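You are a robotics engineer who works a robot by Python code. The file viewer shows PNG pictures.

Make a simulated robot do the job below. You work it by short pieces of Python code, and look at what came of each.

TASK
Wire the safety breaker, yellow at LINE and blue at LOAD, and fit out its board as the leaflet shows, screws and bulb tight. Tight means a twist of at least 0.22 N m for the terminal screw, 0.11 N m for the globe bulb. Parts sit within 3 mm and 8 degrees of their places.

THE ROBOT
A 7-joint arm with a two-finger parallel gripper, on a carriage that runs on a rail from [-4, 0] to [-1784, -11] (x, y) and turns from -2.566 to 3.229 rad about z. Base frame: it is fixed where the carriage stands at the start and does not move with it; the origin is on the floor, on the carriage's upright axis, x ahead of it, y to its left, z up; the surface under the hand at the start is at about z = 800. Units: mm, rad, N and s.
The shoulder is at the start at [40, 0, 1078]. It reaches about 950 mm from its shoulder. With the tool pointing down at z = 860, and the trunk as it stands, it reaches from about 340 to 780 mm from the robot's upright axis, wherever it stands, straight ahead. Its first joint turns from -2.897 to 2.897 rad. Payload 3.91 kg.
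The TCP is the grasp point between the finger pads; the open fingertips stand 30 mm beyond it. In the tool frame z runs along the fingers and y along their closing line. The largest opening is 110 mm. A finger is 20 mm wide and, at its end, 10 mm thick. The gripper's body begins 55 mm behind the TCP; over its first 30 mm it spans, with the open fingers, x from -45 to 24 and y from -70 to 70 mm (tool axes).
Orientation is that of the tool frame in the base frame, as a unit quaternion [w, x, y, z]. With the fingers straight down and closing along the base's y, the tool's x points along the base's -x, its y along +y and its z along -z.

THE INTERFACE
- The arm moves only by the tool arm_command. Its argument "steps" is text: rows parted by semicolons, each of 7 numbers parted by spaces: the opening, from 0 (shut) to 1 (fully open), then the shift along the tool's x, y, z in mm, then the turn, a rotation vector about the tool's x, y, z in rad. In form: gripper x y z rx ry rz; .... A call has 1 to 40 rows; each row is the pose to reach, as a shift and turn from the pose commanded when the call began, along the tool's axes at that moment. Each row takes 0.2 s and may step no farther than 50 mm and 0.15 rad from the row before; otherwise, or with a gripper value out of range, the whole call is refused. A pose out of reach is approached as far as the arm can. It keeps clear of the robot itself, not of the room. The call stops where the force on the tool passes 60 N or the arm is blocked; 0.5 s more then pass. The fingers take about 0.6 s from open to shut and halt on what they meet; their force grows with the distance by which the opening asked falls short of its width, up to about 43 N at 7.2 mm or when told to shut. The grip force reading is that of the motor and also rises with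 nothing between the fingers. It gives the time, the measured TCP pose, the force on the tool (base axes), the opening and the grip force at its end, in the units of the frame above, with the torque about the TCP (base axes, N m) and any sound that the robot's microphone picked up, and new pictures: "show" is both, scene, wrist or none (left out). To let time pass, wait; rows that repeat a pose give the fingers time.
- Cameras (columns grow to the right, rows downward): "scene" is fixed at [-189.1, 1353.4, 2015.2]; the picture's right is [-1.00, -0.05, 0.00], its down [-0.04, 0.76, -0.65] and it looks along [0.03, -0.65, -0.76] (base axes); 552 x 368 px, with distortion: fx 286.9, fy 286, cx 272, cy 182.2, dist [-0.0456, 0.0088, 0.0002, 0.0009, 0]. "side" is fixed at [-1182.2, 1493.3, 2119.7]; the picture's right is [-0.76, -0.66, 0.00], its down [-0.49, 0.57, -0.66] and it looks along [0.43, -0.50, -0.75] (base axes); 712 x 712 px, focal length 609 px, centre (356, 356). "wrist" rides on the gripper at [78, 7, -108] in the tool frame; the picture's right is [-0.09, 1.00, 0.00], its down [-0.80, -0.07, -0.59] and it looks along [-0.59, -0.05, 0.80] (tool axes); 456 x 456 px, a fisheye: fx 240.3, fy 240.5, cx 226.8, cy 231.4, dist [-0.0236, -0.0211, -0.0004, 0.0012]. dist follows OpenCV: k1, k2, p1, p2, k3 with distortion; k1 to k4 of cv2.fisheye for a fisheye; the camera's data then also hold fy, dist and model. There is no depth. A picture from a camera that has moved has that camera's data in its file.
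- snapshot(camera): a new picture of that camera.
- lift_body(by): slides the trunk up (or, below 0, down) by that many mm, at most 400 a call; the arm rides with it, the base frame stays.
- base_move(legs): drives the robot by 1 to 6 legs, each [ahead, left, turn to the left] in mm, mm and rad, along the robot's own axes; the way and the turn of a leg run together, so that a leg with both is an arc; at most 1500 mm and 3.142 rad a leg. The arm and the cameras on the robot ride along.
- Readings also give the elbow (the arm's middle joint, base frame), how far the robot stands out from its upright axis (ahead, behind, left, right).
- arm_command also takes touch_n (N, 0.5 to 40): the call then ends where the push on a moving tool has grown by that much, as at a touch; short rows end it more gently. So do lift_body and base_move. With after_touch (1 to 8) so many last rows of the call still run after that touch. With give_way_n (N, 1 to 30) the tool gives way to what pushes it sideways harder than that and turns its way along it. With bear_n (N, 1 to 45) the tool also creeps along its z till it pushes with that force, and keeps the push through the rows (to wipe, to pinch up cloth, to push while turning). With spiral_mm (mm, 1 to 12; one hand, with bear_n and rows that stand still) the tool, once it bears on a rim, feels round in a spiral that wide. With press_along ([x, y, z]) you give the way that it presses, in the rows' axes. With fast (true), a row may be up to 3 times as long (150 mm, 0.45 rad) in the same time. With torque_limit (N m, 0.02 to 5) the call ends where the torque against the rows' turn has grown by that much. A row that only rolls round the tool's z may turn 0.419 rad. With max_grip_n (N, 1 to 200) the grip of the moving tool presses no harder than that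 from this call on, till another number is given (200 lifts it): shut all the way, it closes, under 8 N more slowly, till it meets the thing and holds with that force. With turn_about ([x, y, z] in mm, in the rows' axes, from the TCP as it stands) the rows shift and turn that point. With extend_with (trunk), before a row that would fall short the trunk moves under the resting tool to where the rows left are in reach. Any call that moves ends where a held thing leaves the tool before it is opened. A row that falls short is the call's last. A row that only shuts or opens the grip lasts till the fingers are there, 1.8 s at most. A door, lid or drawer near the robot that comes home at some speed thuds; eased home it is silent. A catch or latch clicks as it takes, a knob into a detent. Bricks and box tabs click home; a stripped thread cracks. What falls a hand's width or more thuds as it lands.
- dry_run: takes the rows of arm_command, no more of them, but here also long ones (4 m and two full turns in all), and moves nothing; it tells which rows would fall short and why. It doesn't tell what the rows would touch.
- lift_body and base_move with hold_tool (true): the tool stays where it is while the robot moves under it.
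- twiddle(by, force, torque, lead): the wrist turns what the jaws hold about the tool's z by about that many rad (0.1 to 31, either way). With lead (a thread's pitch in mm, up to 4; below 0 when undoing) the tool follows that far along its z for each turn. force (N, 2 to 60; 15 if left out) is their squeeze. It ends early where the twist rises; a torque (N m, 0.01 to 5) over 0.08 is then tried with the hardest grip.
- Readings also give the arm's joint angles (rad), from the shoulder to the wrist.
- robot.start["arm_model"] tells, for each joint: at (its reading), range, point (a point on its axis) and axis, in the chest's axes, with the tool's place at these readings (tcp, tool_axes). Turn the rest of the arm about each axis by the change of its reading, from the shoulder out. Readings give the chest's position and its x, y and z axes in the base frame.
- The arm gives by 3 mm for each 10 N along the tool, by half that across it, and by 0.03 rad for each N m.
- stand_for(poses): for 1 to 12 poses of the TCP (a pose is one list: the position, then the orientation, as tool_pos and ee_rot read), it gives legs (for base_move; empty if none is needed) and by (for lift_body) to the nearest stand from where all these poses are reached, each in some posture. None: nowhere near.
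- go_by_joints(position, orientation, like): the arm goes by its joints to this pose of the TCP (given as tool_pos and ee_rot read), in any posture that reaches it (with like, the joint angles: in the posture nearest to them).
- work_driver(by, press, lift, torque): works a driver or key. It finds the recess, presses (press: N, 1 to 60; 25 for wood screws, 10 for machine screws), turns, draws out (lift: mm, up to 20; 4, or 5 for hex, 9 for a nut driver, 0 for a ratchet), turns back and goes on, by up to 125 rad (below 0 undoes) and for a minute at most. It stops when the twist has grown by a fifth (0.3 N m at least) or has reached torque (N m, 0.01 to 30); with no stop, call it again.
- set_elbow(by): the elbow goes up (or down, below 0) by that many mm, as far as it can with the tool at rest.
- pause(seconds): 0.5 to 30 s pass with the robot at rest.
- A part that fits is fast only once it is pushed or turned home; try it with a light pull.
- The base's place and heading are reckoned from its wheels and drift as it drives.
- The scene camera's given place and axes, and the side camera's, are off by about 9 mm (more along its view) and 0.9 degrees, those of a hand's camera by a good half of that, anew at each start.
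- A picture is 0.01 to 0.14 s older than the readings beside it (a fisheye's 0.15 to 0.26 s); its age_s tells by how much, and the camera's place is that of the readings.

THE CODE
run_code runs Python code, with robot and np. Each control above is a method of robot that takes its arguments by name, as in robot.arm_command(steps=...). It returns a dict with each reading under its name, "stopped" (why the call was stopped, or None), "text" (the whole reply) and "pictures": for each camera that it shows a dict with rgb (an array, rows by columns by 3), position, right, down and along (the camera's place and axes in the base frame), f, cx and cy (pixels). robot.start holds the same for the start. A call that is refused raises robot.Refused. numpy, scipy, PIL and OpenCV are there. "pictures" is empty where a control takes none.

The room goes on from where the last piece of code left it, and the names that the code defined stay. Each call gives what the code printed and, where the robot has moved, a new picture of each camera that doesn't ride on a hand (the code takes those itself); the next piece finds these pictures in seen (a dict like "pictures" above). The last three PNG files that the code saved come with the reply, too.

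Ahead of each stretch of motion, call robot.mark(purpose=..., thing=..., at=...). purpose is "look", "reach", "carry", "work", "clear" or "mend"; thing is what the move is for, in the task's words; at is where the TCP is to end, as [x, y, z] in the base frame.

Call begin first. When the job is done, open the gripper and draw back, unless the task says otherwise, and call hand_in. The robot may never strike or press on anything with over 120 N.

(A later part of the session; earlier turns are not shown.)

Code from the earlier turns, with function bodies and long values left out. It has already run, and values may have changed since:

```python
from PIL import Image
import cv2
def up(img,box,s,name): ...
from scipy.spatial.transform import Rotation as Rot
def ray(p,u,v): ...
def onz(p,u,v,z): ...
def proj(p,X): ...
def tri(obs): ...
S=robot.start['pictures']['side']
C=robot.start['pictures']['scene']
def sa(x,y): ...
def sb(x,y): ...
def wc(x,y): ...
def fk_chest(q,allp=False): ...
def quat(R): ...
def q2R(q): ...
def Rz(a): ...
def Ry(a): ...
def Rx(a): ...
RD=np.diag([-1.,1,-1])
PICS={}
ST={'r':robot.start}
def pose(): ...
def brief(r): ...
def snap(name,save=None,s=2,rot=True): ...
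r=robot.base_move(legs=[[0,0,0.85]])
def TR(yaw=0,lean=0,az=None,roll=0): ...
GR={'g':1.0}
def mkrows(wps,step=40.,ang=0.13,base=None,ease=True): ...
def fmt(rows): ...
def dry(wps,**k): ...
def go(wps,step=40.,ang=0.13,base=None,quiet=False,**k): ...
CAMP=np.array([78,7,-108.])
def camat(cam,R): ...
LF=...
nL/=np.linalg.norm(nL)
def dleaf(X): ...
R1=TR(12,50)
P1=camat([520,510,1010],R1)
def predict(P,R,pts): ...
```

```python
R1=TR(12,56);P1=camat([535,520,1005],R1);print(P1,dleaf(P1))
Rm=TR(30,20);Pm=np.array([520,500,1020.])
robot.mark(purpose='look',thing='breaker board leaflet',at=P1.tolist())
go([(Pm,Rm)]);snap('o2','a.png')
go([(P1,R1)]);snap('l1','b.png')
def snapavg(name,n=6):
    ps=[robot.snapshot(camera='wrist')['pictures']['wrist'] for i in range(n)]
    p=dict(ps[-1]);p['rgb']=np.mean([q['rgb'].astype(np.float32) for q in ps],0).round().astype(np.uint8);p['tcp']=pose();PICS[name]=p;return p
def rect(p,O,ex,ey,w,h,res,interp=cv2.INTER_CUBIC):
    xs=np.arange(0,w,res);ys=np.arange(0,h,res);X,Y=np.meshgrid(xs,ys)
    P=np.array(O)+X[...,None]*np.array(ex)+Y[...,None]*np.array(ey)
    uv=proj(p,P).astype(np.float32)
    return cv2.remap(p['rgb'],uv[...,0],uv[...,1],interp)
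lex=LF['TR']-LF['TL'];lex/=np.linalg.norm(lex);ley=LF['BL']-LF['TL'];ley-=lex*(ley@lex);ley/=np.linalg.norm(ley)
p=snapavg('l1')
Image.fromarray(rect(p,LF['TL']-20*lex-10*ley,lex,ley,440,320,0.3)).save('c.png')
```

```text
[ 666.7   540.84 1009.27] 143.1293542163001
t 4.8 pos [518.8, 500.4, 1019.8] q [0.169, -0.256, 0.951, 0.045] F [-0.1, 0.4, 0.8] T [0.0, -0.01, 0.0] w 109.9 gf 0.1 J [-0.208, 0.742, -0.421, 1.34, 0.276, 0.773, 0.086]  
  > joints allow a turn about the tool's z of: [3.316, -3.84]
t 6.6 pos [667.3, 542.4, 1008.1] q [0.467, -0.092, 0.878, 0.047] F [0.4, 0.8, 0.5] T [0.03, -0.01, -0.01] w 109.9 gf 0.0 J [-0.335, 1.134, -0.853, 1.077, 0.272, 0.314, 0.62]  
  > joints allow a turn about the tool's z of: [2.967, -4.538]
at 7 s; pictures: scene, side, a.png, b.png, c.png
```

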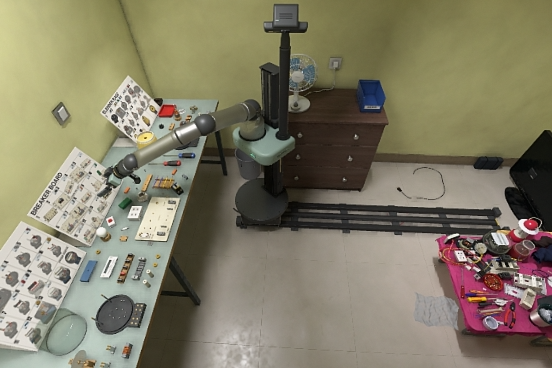

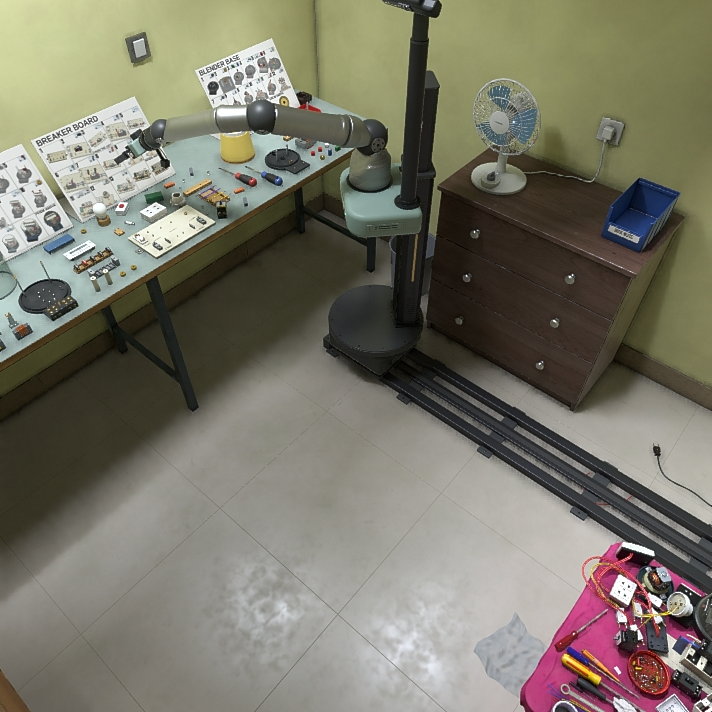

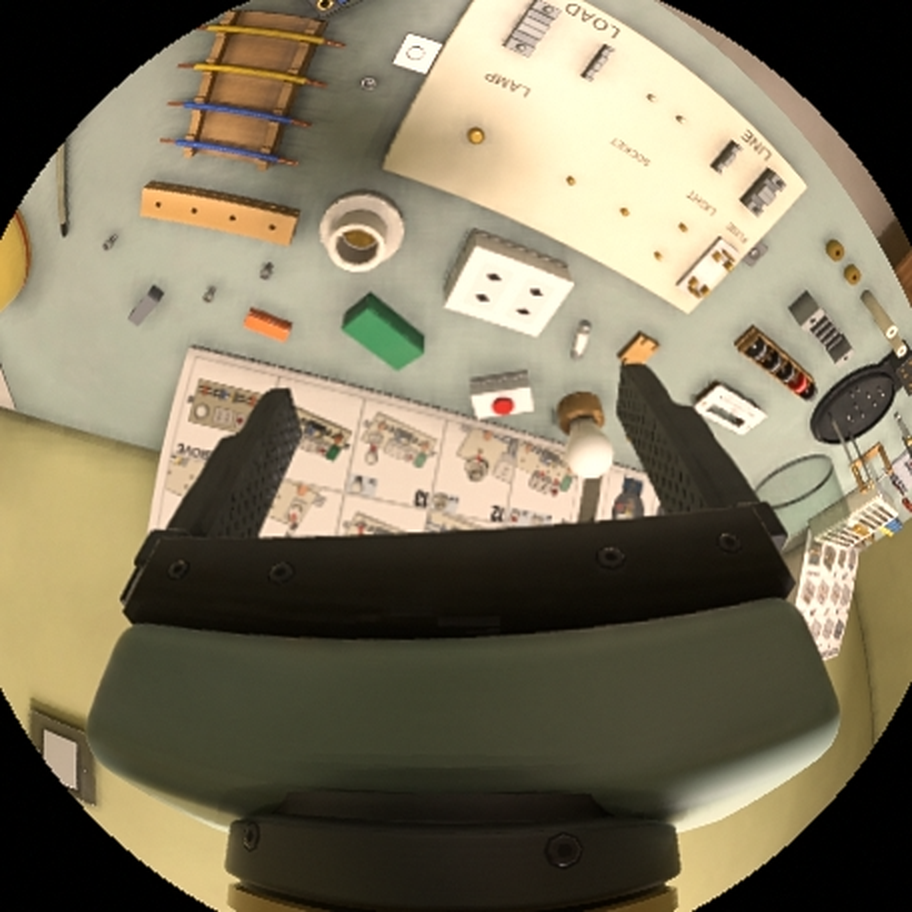

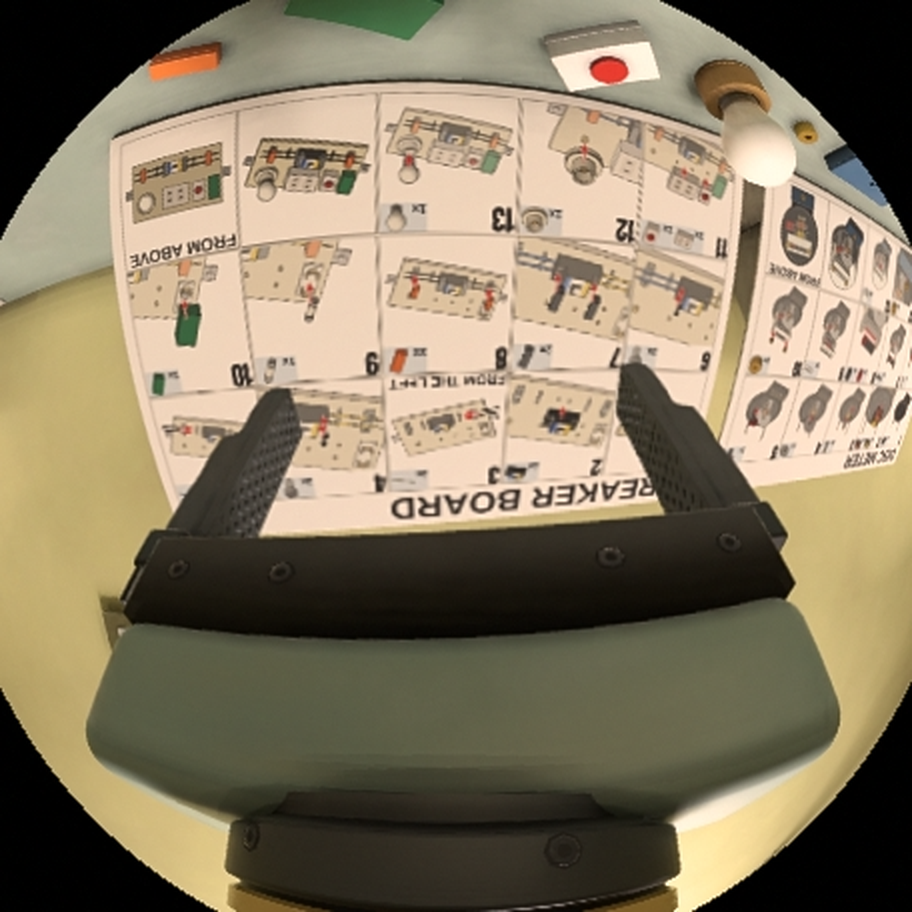

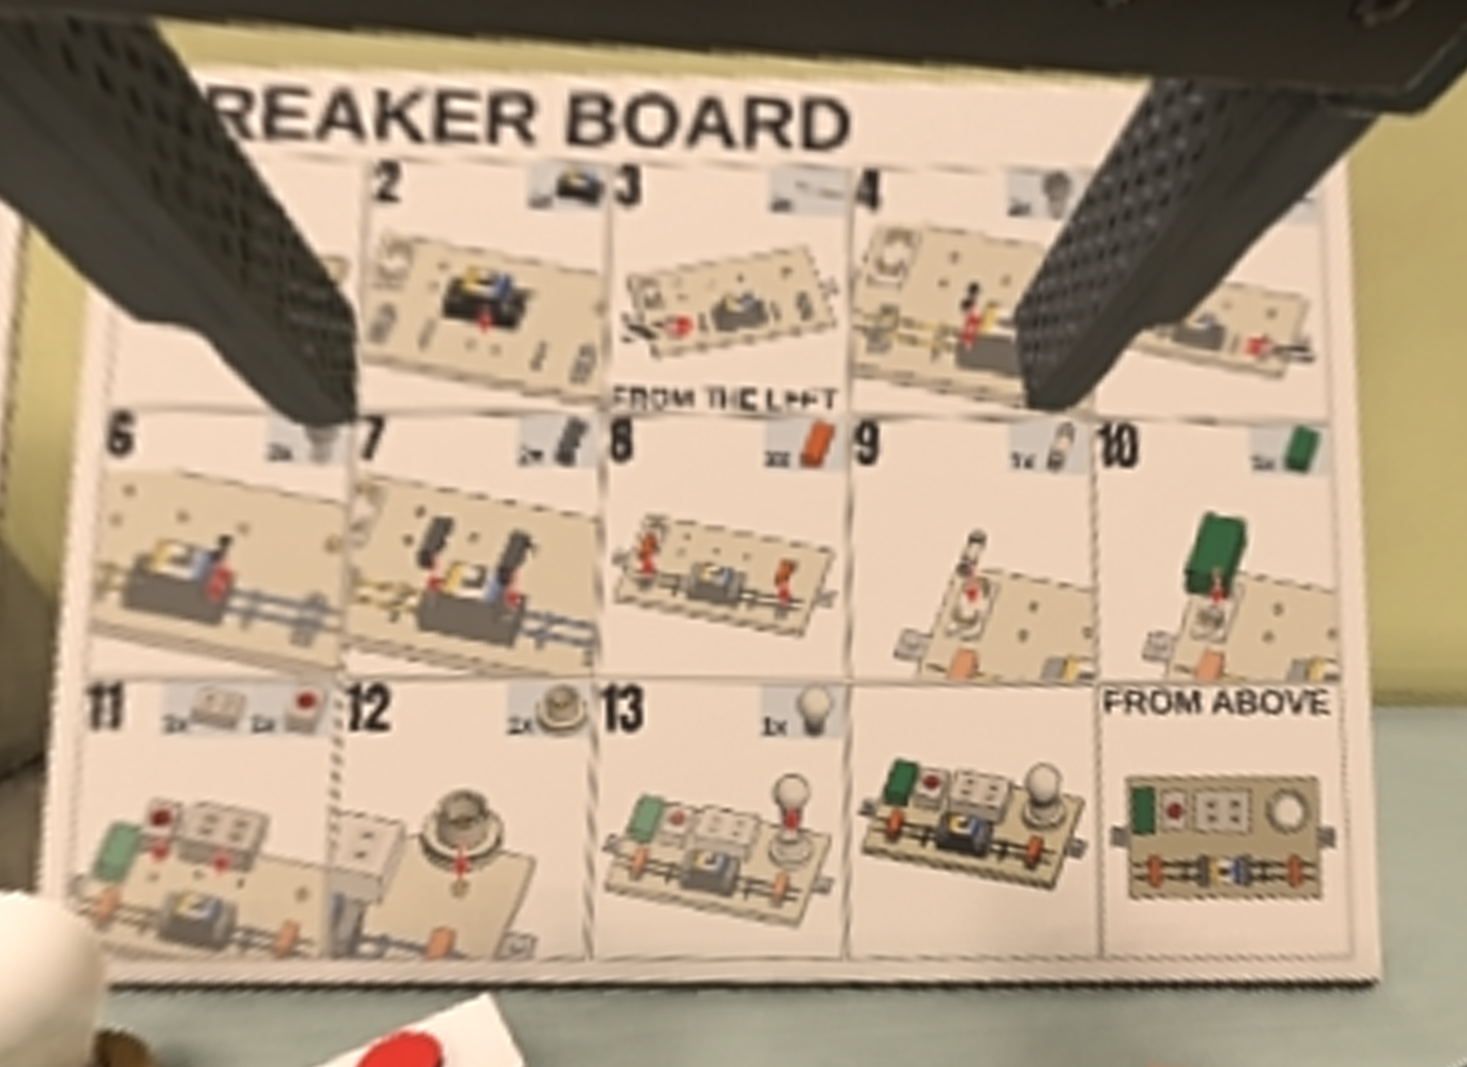

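```python
from PIL import ImageDraw
def top(p,x0,x1,y0,y1,z,res,name=None,grid=50,marks=()):
    """view from above: picture up = +x, picture left = +y"""
    im=rect(p,[x1,y1,z],[0,-1,0],[-1,0,0],y1-y0,x1-x0,res)
    im=Image.fromarray(im);d=ImageDraw.Draw(im)
    if grid:
        for x in np.arange(np.ceil(x0/grid)*grid,x1,grid):
            v=(x1-x)/res;d.line([(0,v),(12,v)],fill=(255,0,0));d.text((14,v-5),'%g'%x,fill=(255,0,0))
            for y in np.arange(np.ceil(y0/grid)*grid,y1,grid):
                u=(y1-y)/res;d.line([(u-3,v),(u+3,v)],fill=(255,0,0));d.line([(u,v-3),(u,v+3)],fill=(255,0,0))
        for y in np.arange(np.ceil(y0/grid)*grid,y1,grid):
            u=(y1-y)/res;d.line([(u,0),(u,12)],fill=(255,0,0));d.text((u+2,12),'%g'%y,fill=(255,0,0))
    for m in marks:
        u=(y1-m[1])/res;v=(x1-m[0])/res;d.ellipse([u-4,v-4,u+4,v+4],outline=(0,255,255))
    if name:im.save(name)
    return im
top(PICS['o2'],320,760,200,800,808,0.45,'a.png')
top(PICS['o1'],320,760,120,720,808,0.45,'b.png')
def o(n,x,y):return (PICS[n],(x+.5)/2-.5,(y+.5)/2-.5)
print('corner',tri([o('o1',424,454),o('o2',383,166)]))
print('lamp pin',tri([o('o1',476,454),o('o2',476,135)]))
print('tip',tri([o('o1',207,391),o('o2',65,236),o_] ) if False else tri([o('o1',207,391),o('o2',65,236),wc(685,393)]))
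print('leaf BR',tri([o('l1',109,138),o('o2',190,346),wc(757,458)]))
print('bulb',tri([o('l1',759,150),o('o2',590,453)]))
print('red',tri([o('l1',608,69),o('o2',502,406)]))
```

```text
corner (array([534.07, 465.66, 800.44]), [[0.2, -0.1], [-0.4, 0.3]])
lamp pin (array([490.16, 507.54, 805.53]), [[0.5, -0.1], [-0.9, 0.4]])
tip (array([642.73, 219.41, 800.93]), [[0.5, 1.1], [-0.7, 0.1], [-0.7, -0.6]])
leaf BR (array([742.98, 355.83, 801.72]), [[-0.2, 1.5], [0.2, 1.5], [-0.5, -1.6]])
bulb (array([684.08, 724.47, 853.05]), [[-0.1, -0.6], [-0.0, 0.4]])
red (array([687.99, 634.7 , 824.36]), [[-0.5, -0.1], [0.3, 0.1]])
at 7 s; pictures: a.png, b.png
```

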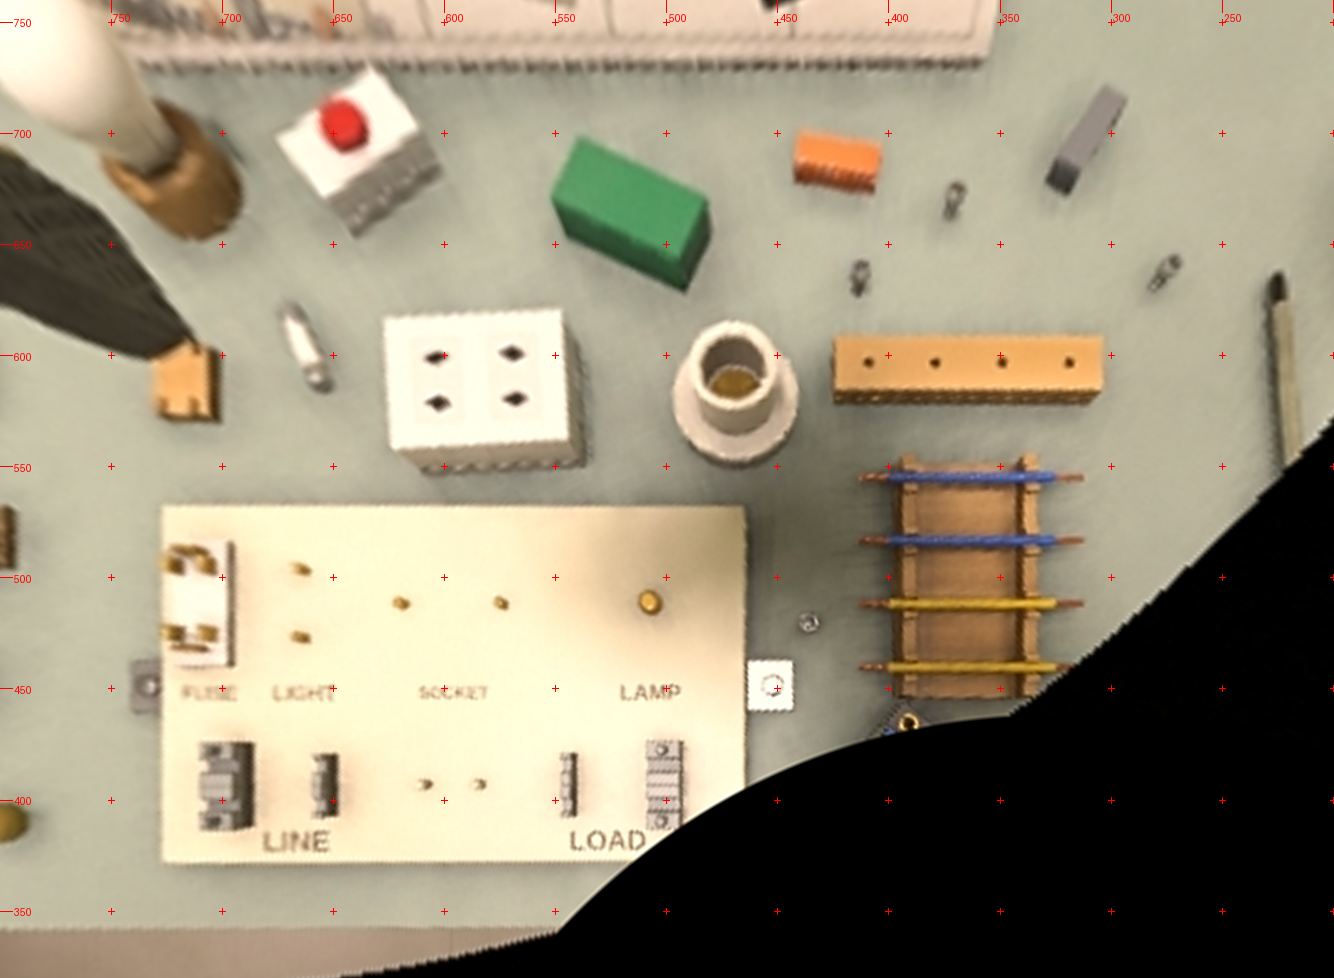

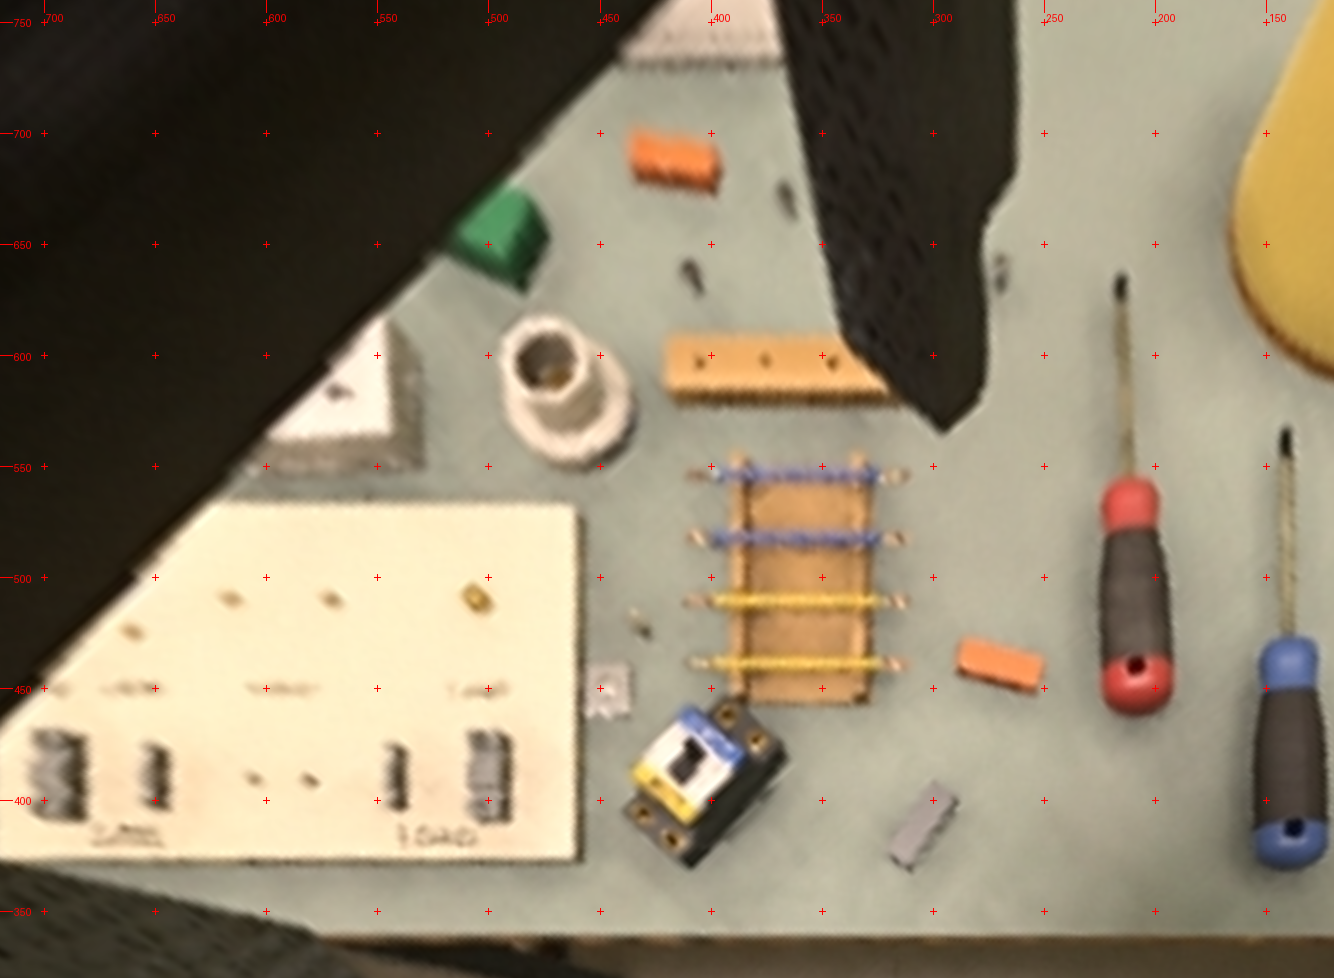

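```python
p=snapavg('l1',12)
O=LF['TL']-20*lex-10*ley
Image.fromarray(rect(p,O+100*lex+45*ley,lex,ley,310,85,0.2,cv2.INTER_LANCZOS4)).save('a.png')
Image.fromarray(rect(p,O+20*lex+120*ley,lex,ley,240,90,0.16,cv2.INTER_LANCZOS4)).save('b.png')
Image.fromarray(rect(p,O+170*lex+200*ley,lex,ley,240,90,0.16,cv2.INTER_LANCZOS4)).save('c.png')
```

```text
at 7 s; pictures: a.png, b.png, c.png
```

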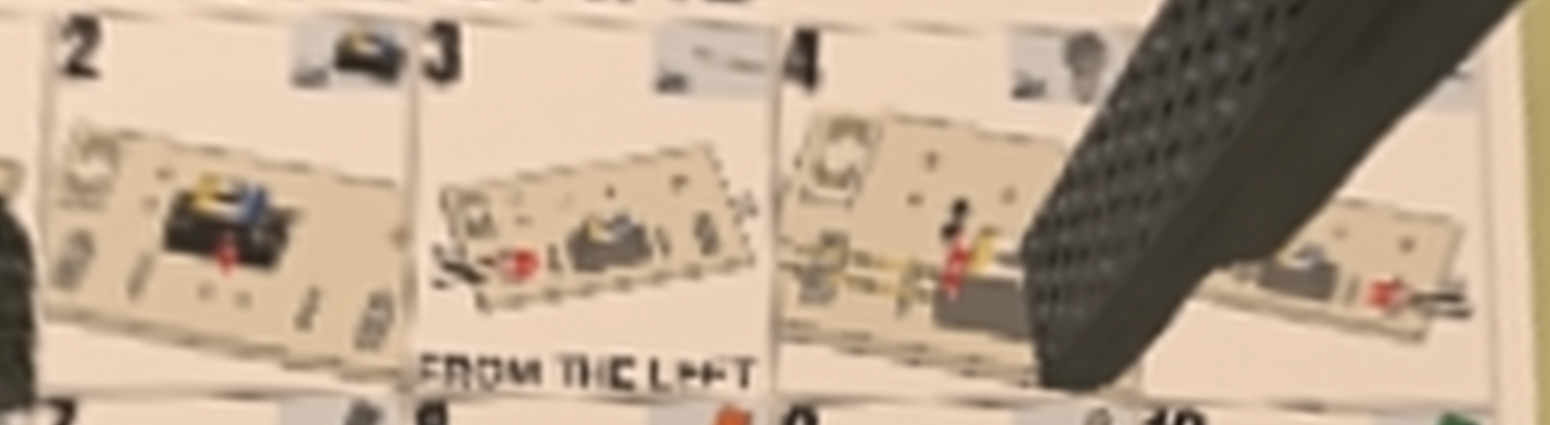

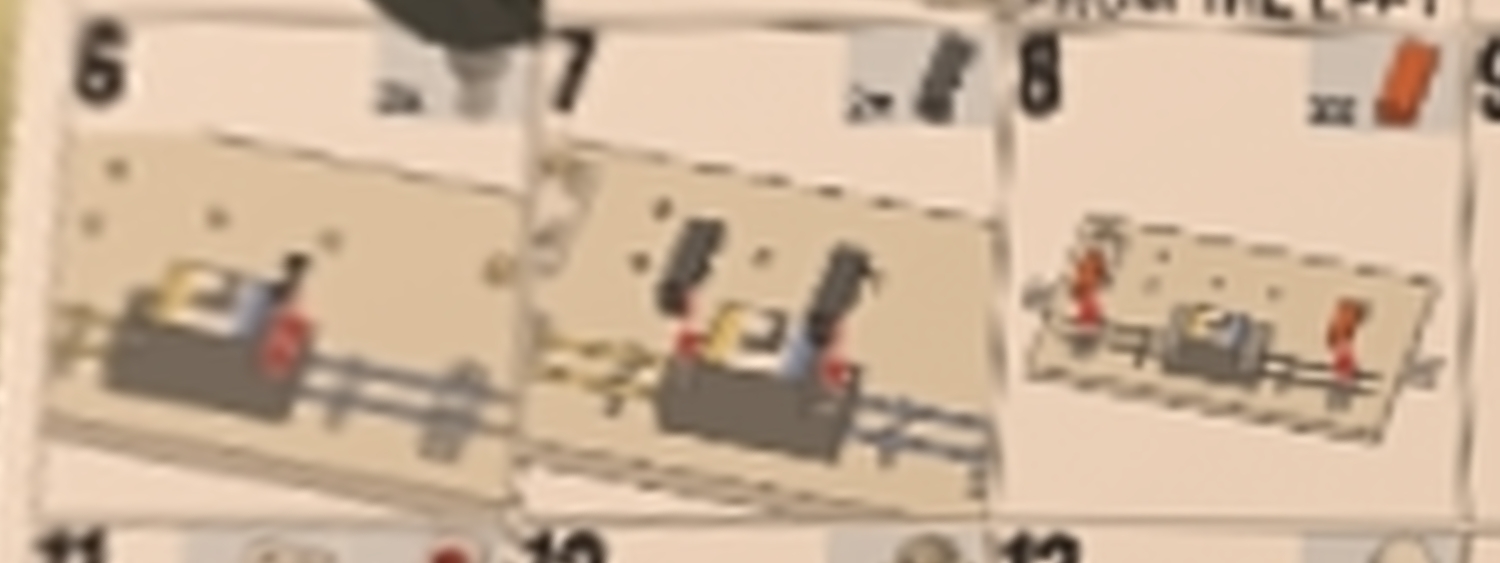

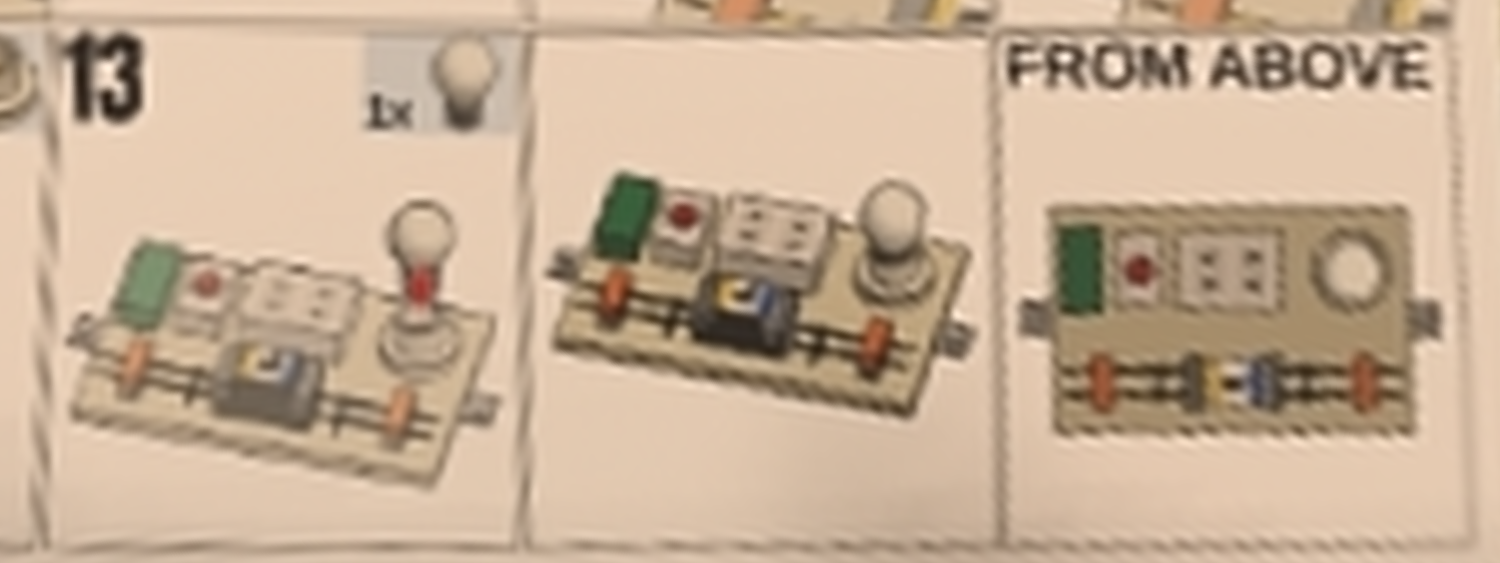

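```python
robot.mark(purpose='reach',thing='safety breaker',at=[407,400,900])
wps=[([560,555,975],TR(50,28,35)),([420,580,905],TR(90))]
dry(wps)
go(wps);p=snapavg('b1')
Image.fromarray(p['rgb'][:290]).resize((456*3,290*3),Image.LANCZOS).save('a.png')
top(p,350,550,440,740,804,0.22,'b.png')
```

```text
14 rows: every row is in reach
t 9.9 pos [418.5, 578.7, 908.0] q [-0.003, 0.709, -0.706, -0.002] F [-0.2, -0.2, -0.3] T [-0.02, -0.01, 0.0] w 109.9 gf 0.0 J [-0.131, 0.998, -0.042, 1.075, 0.042, 1.063, -0.648]  
  > joints allow a turn about the tool's z of: [4.014, -2.618]
at 10 s; pictures: scene, side, a.png, b.png
```

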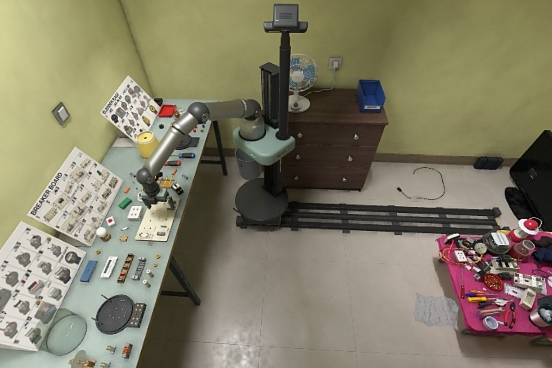

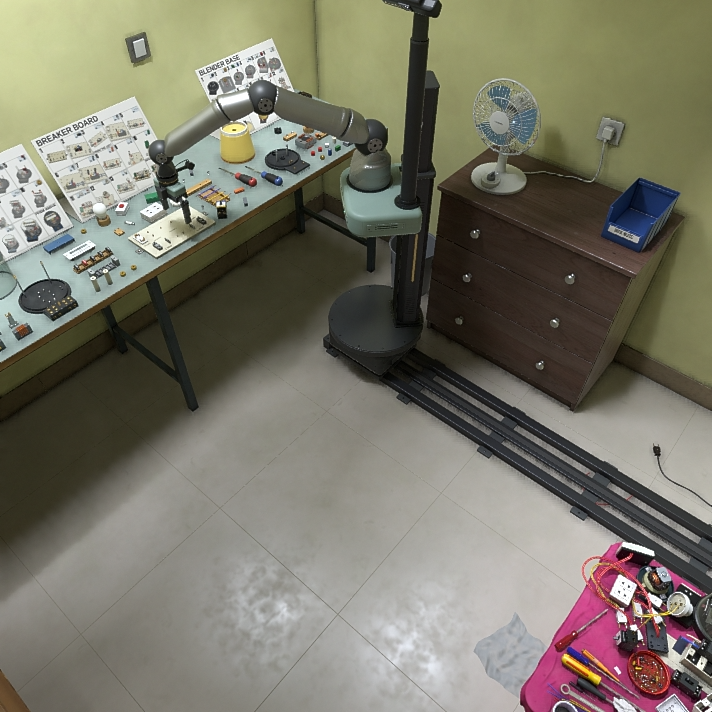

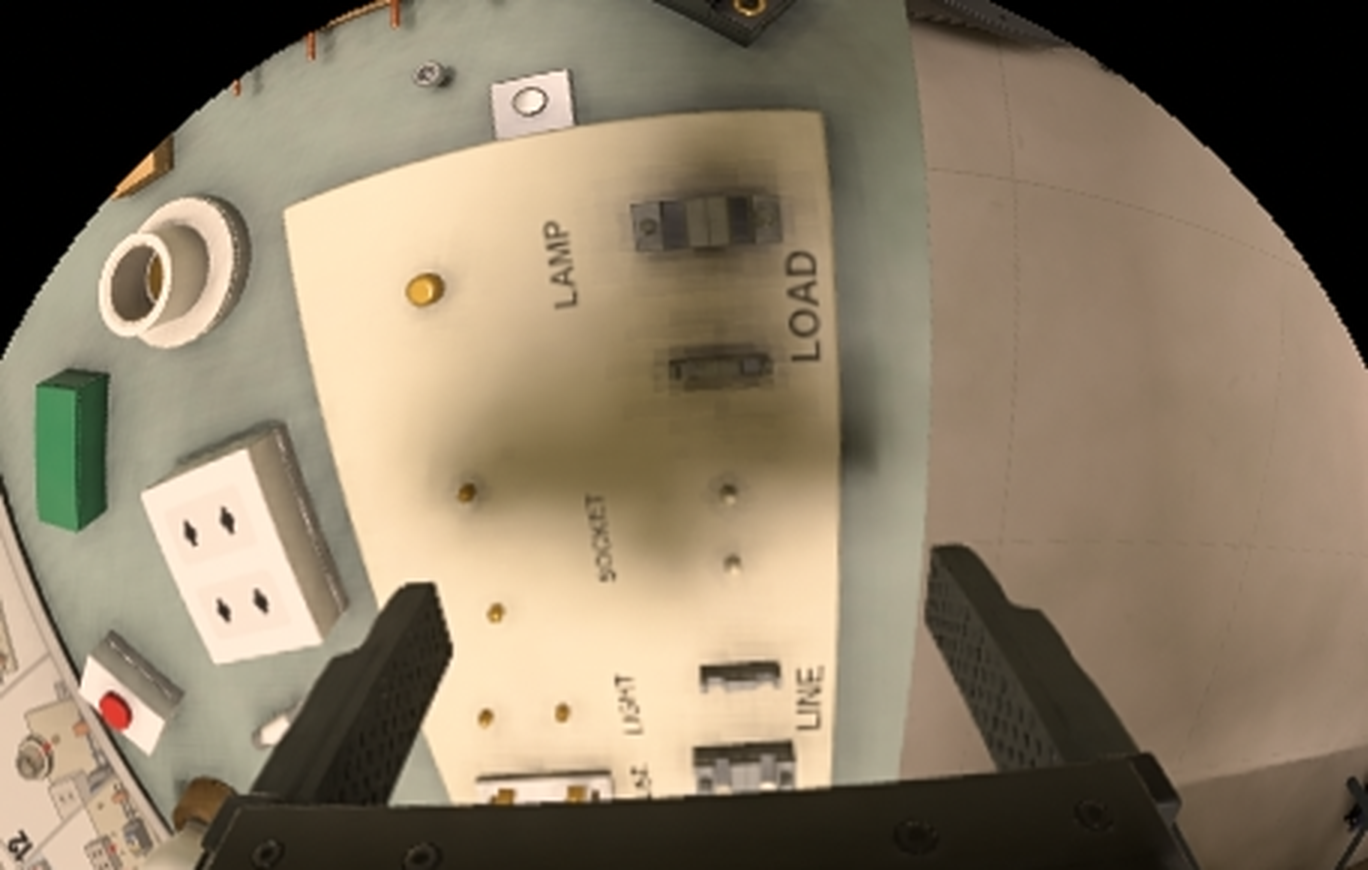

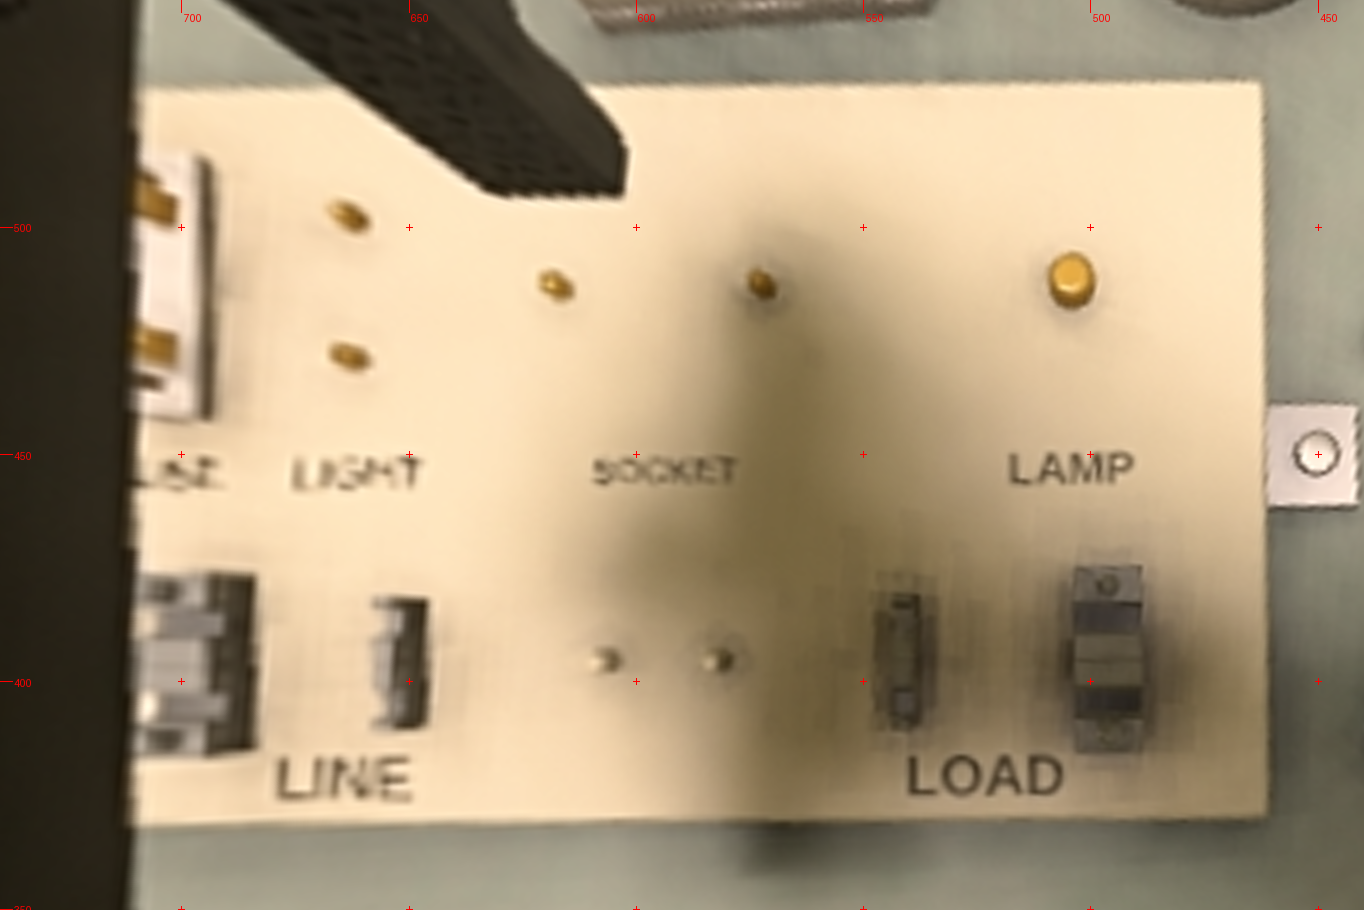

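```python
wps=[([405,402,915],TR(138))]
go(wps);p=snapavg('b2')
def show(p,name='a.png',box=(0,0,456,290),s=3):
    x0,y0,x1,y1=box
    Image.fromarray(p['rgb'][y0:y1,x0:x1]).resize((int((x1-x0)*s),int((y1-y0)*s)),Image.LANCZOS).save(name)
show(p)
top(p,340,560,280,580,804,0.22,'b.png')
```

```text
t 11.9 pos [404.6, 402.4, 915.2] q [0.002, 0.933, -0.359, -0.001] F [-0.8, -0.2, -1.7] T [0.01, 0.01, -0.01] w 109.9 gf 0.1 J [0.18, 0.653, 0.159, 1.747, -0.141, 0.756, -1.517]  
  > joints allow a turn about the tool's z of: [5.411, -2.094]
at 12 s; pictures: scene, side, a.png, b.png
```

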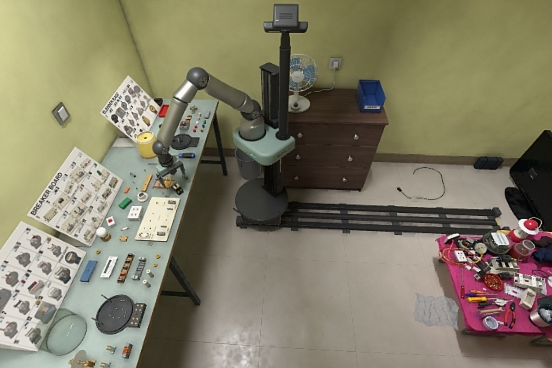

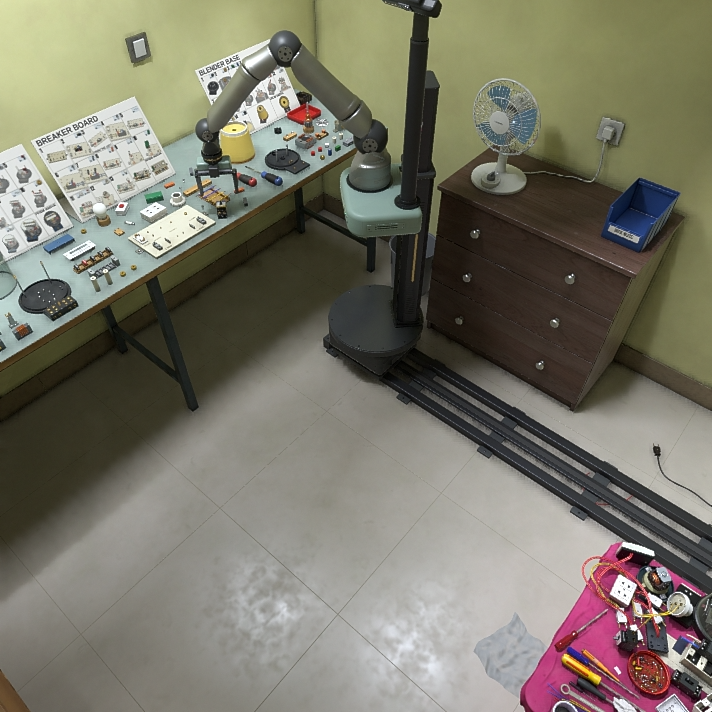

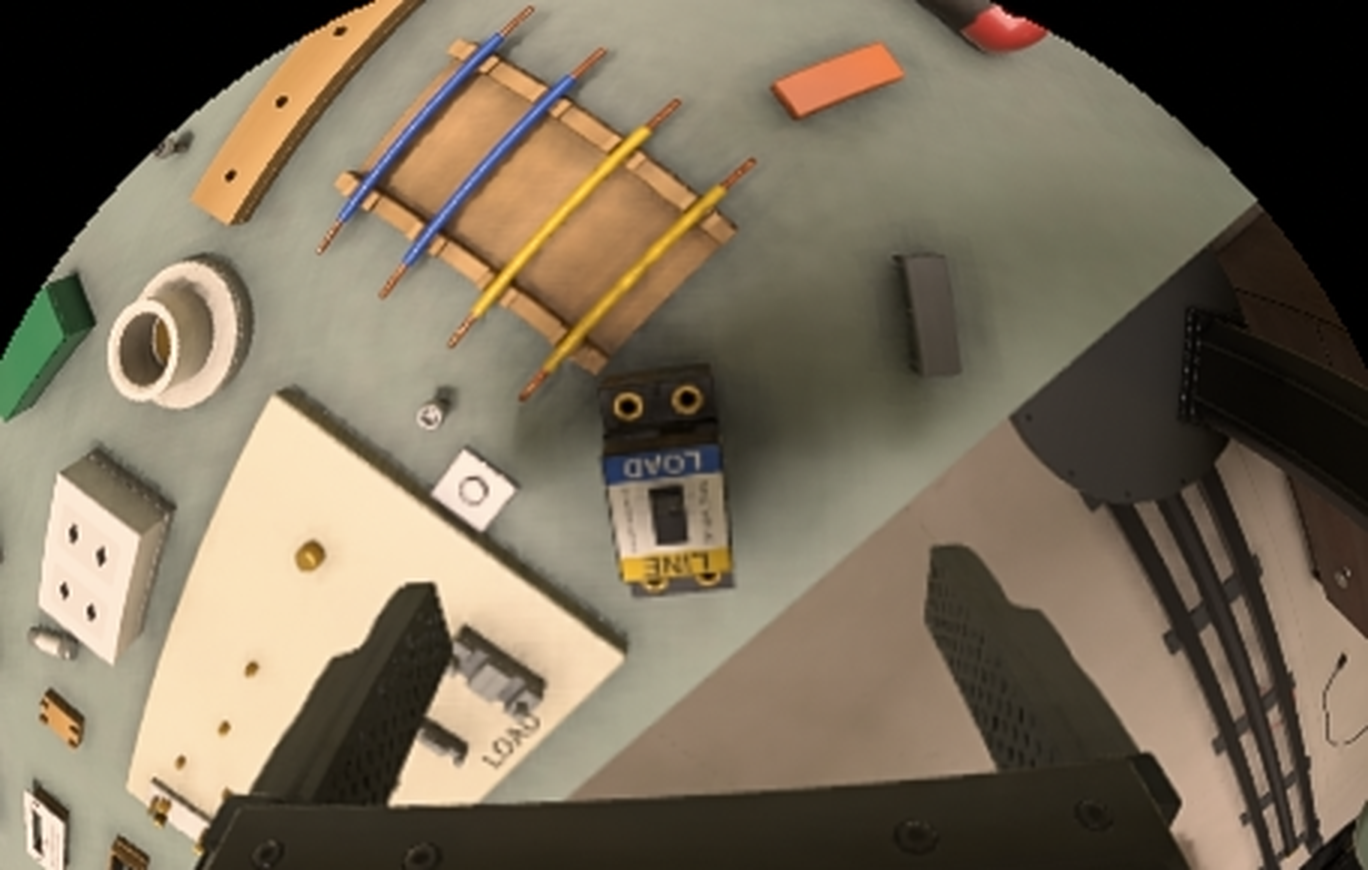

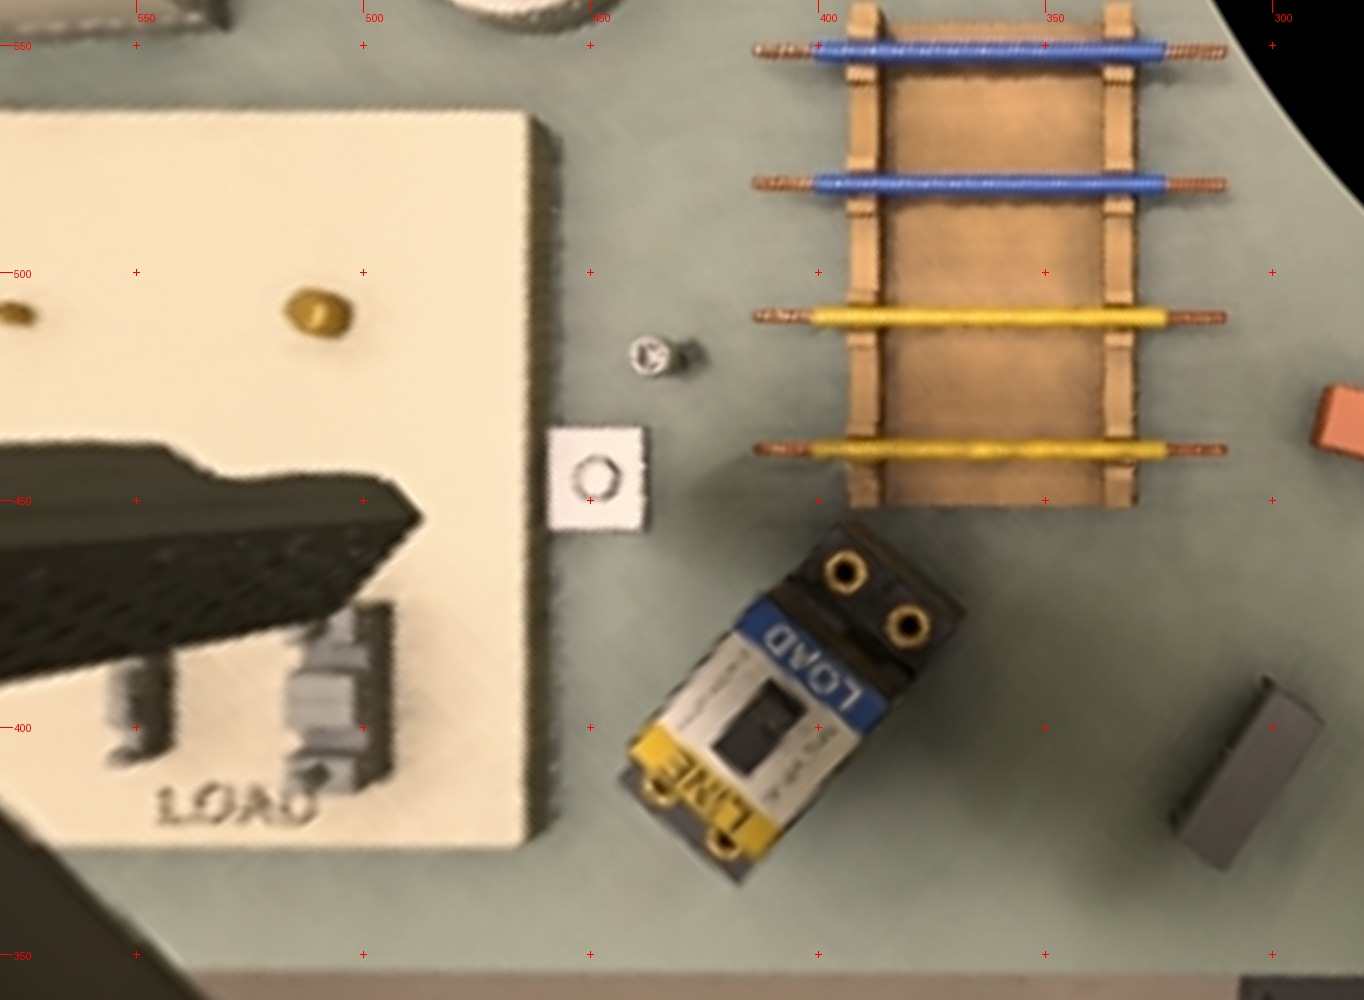

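```python
PICS['b2']=snapavg('b2',10)
# nominal camera in tool frame
Cs=[];Rs=[]
for n,p in PICS.items():
    Pt,Rt=p['tcp'];Rc=np.array([p['right'],p['down'],p['along']]).T
    Cs.append(Rt.T@(np.array(p['position'])-Pt));Rs.append(Rt.T@Rc)
    print(n,Cs[-1],Rot.from_matrix(Rs[-1]).as_rotvec()*1000)
show(PICS['b2'],'a.png',(80,170,180,280),9);show(PICS['b2'],'b.png',(290,165,390,275),9)
ps=[robot.snapshot(camera='wrist')['pictures']['wrist'] for i in range(3)]
for q in ps:print(q['position'],np.array(q['along'])*1000)
```

```text
o1 [  78.83    6.42 -108.9 ] [-482.09 -526.61 1594.83]
o2 [  77.33    7.73 -109.42] [-479.71 -525.79 1596.1 ]
l1 [  77.53    6.92 -108.89] [-481.15 -527.36 1598.52]
b1 [  77.21    6.78 -108.16] [-479.76 -527.05 1597.79]
b2 [  78.21    7.01 -108.6 ] [-481.38 -527.42 1598.89]
[ 458.3  345.1 1023.8] [-406.1  434.6 -803.9]
[ 458.3  345.1 1023.8] [-406.1  434.6 -803.9]
[ 458.3  345.1 1023.8] [-406.1  434.6 -803.9]
at 12 s; pictures: a.png, b.png
```

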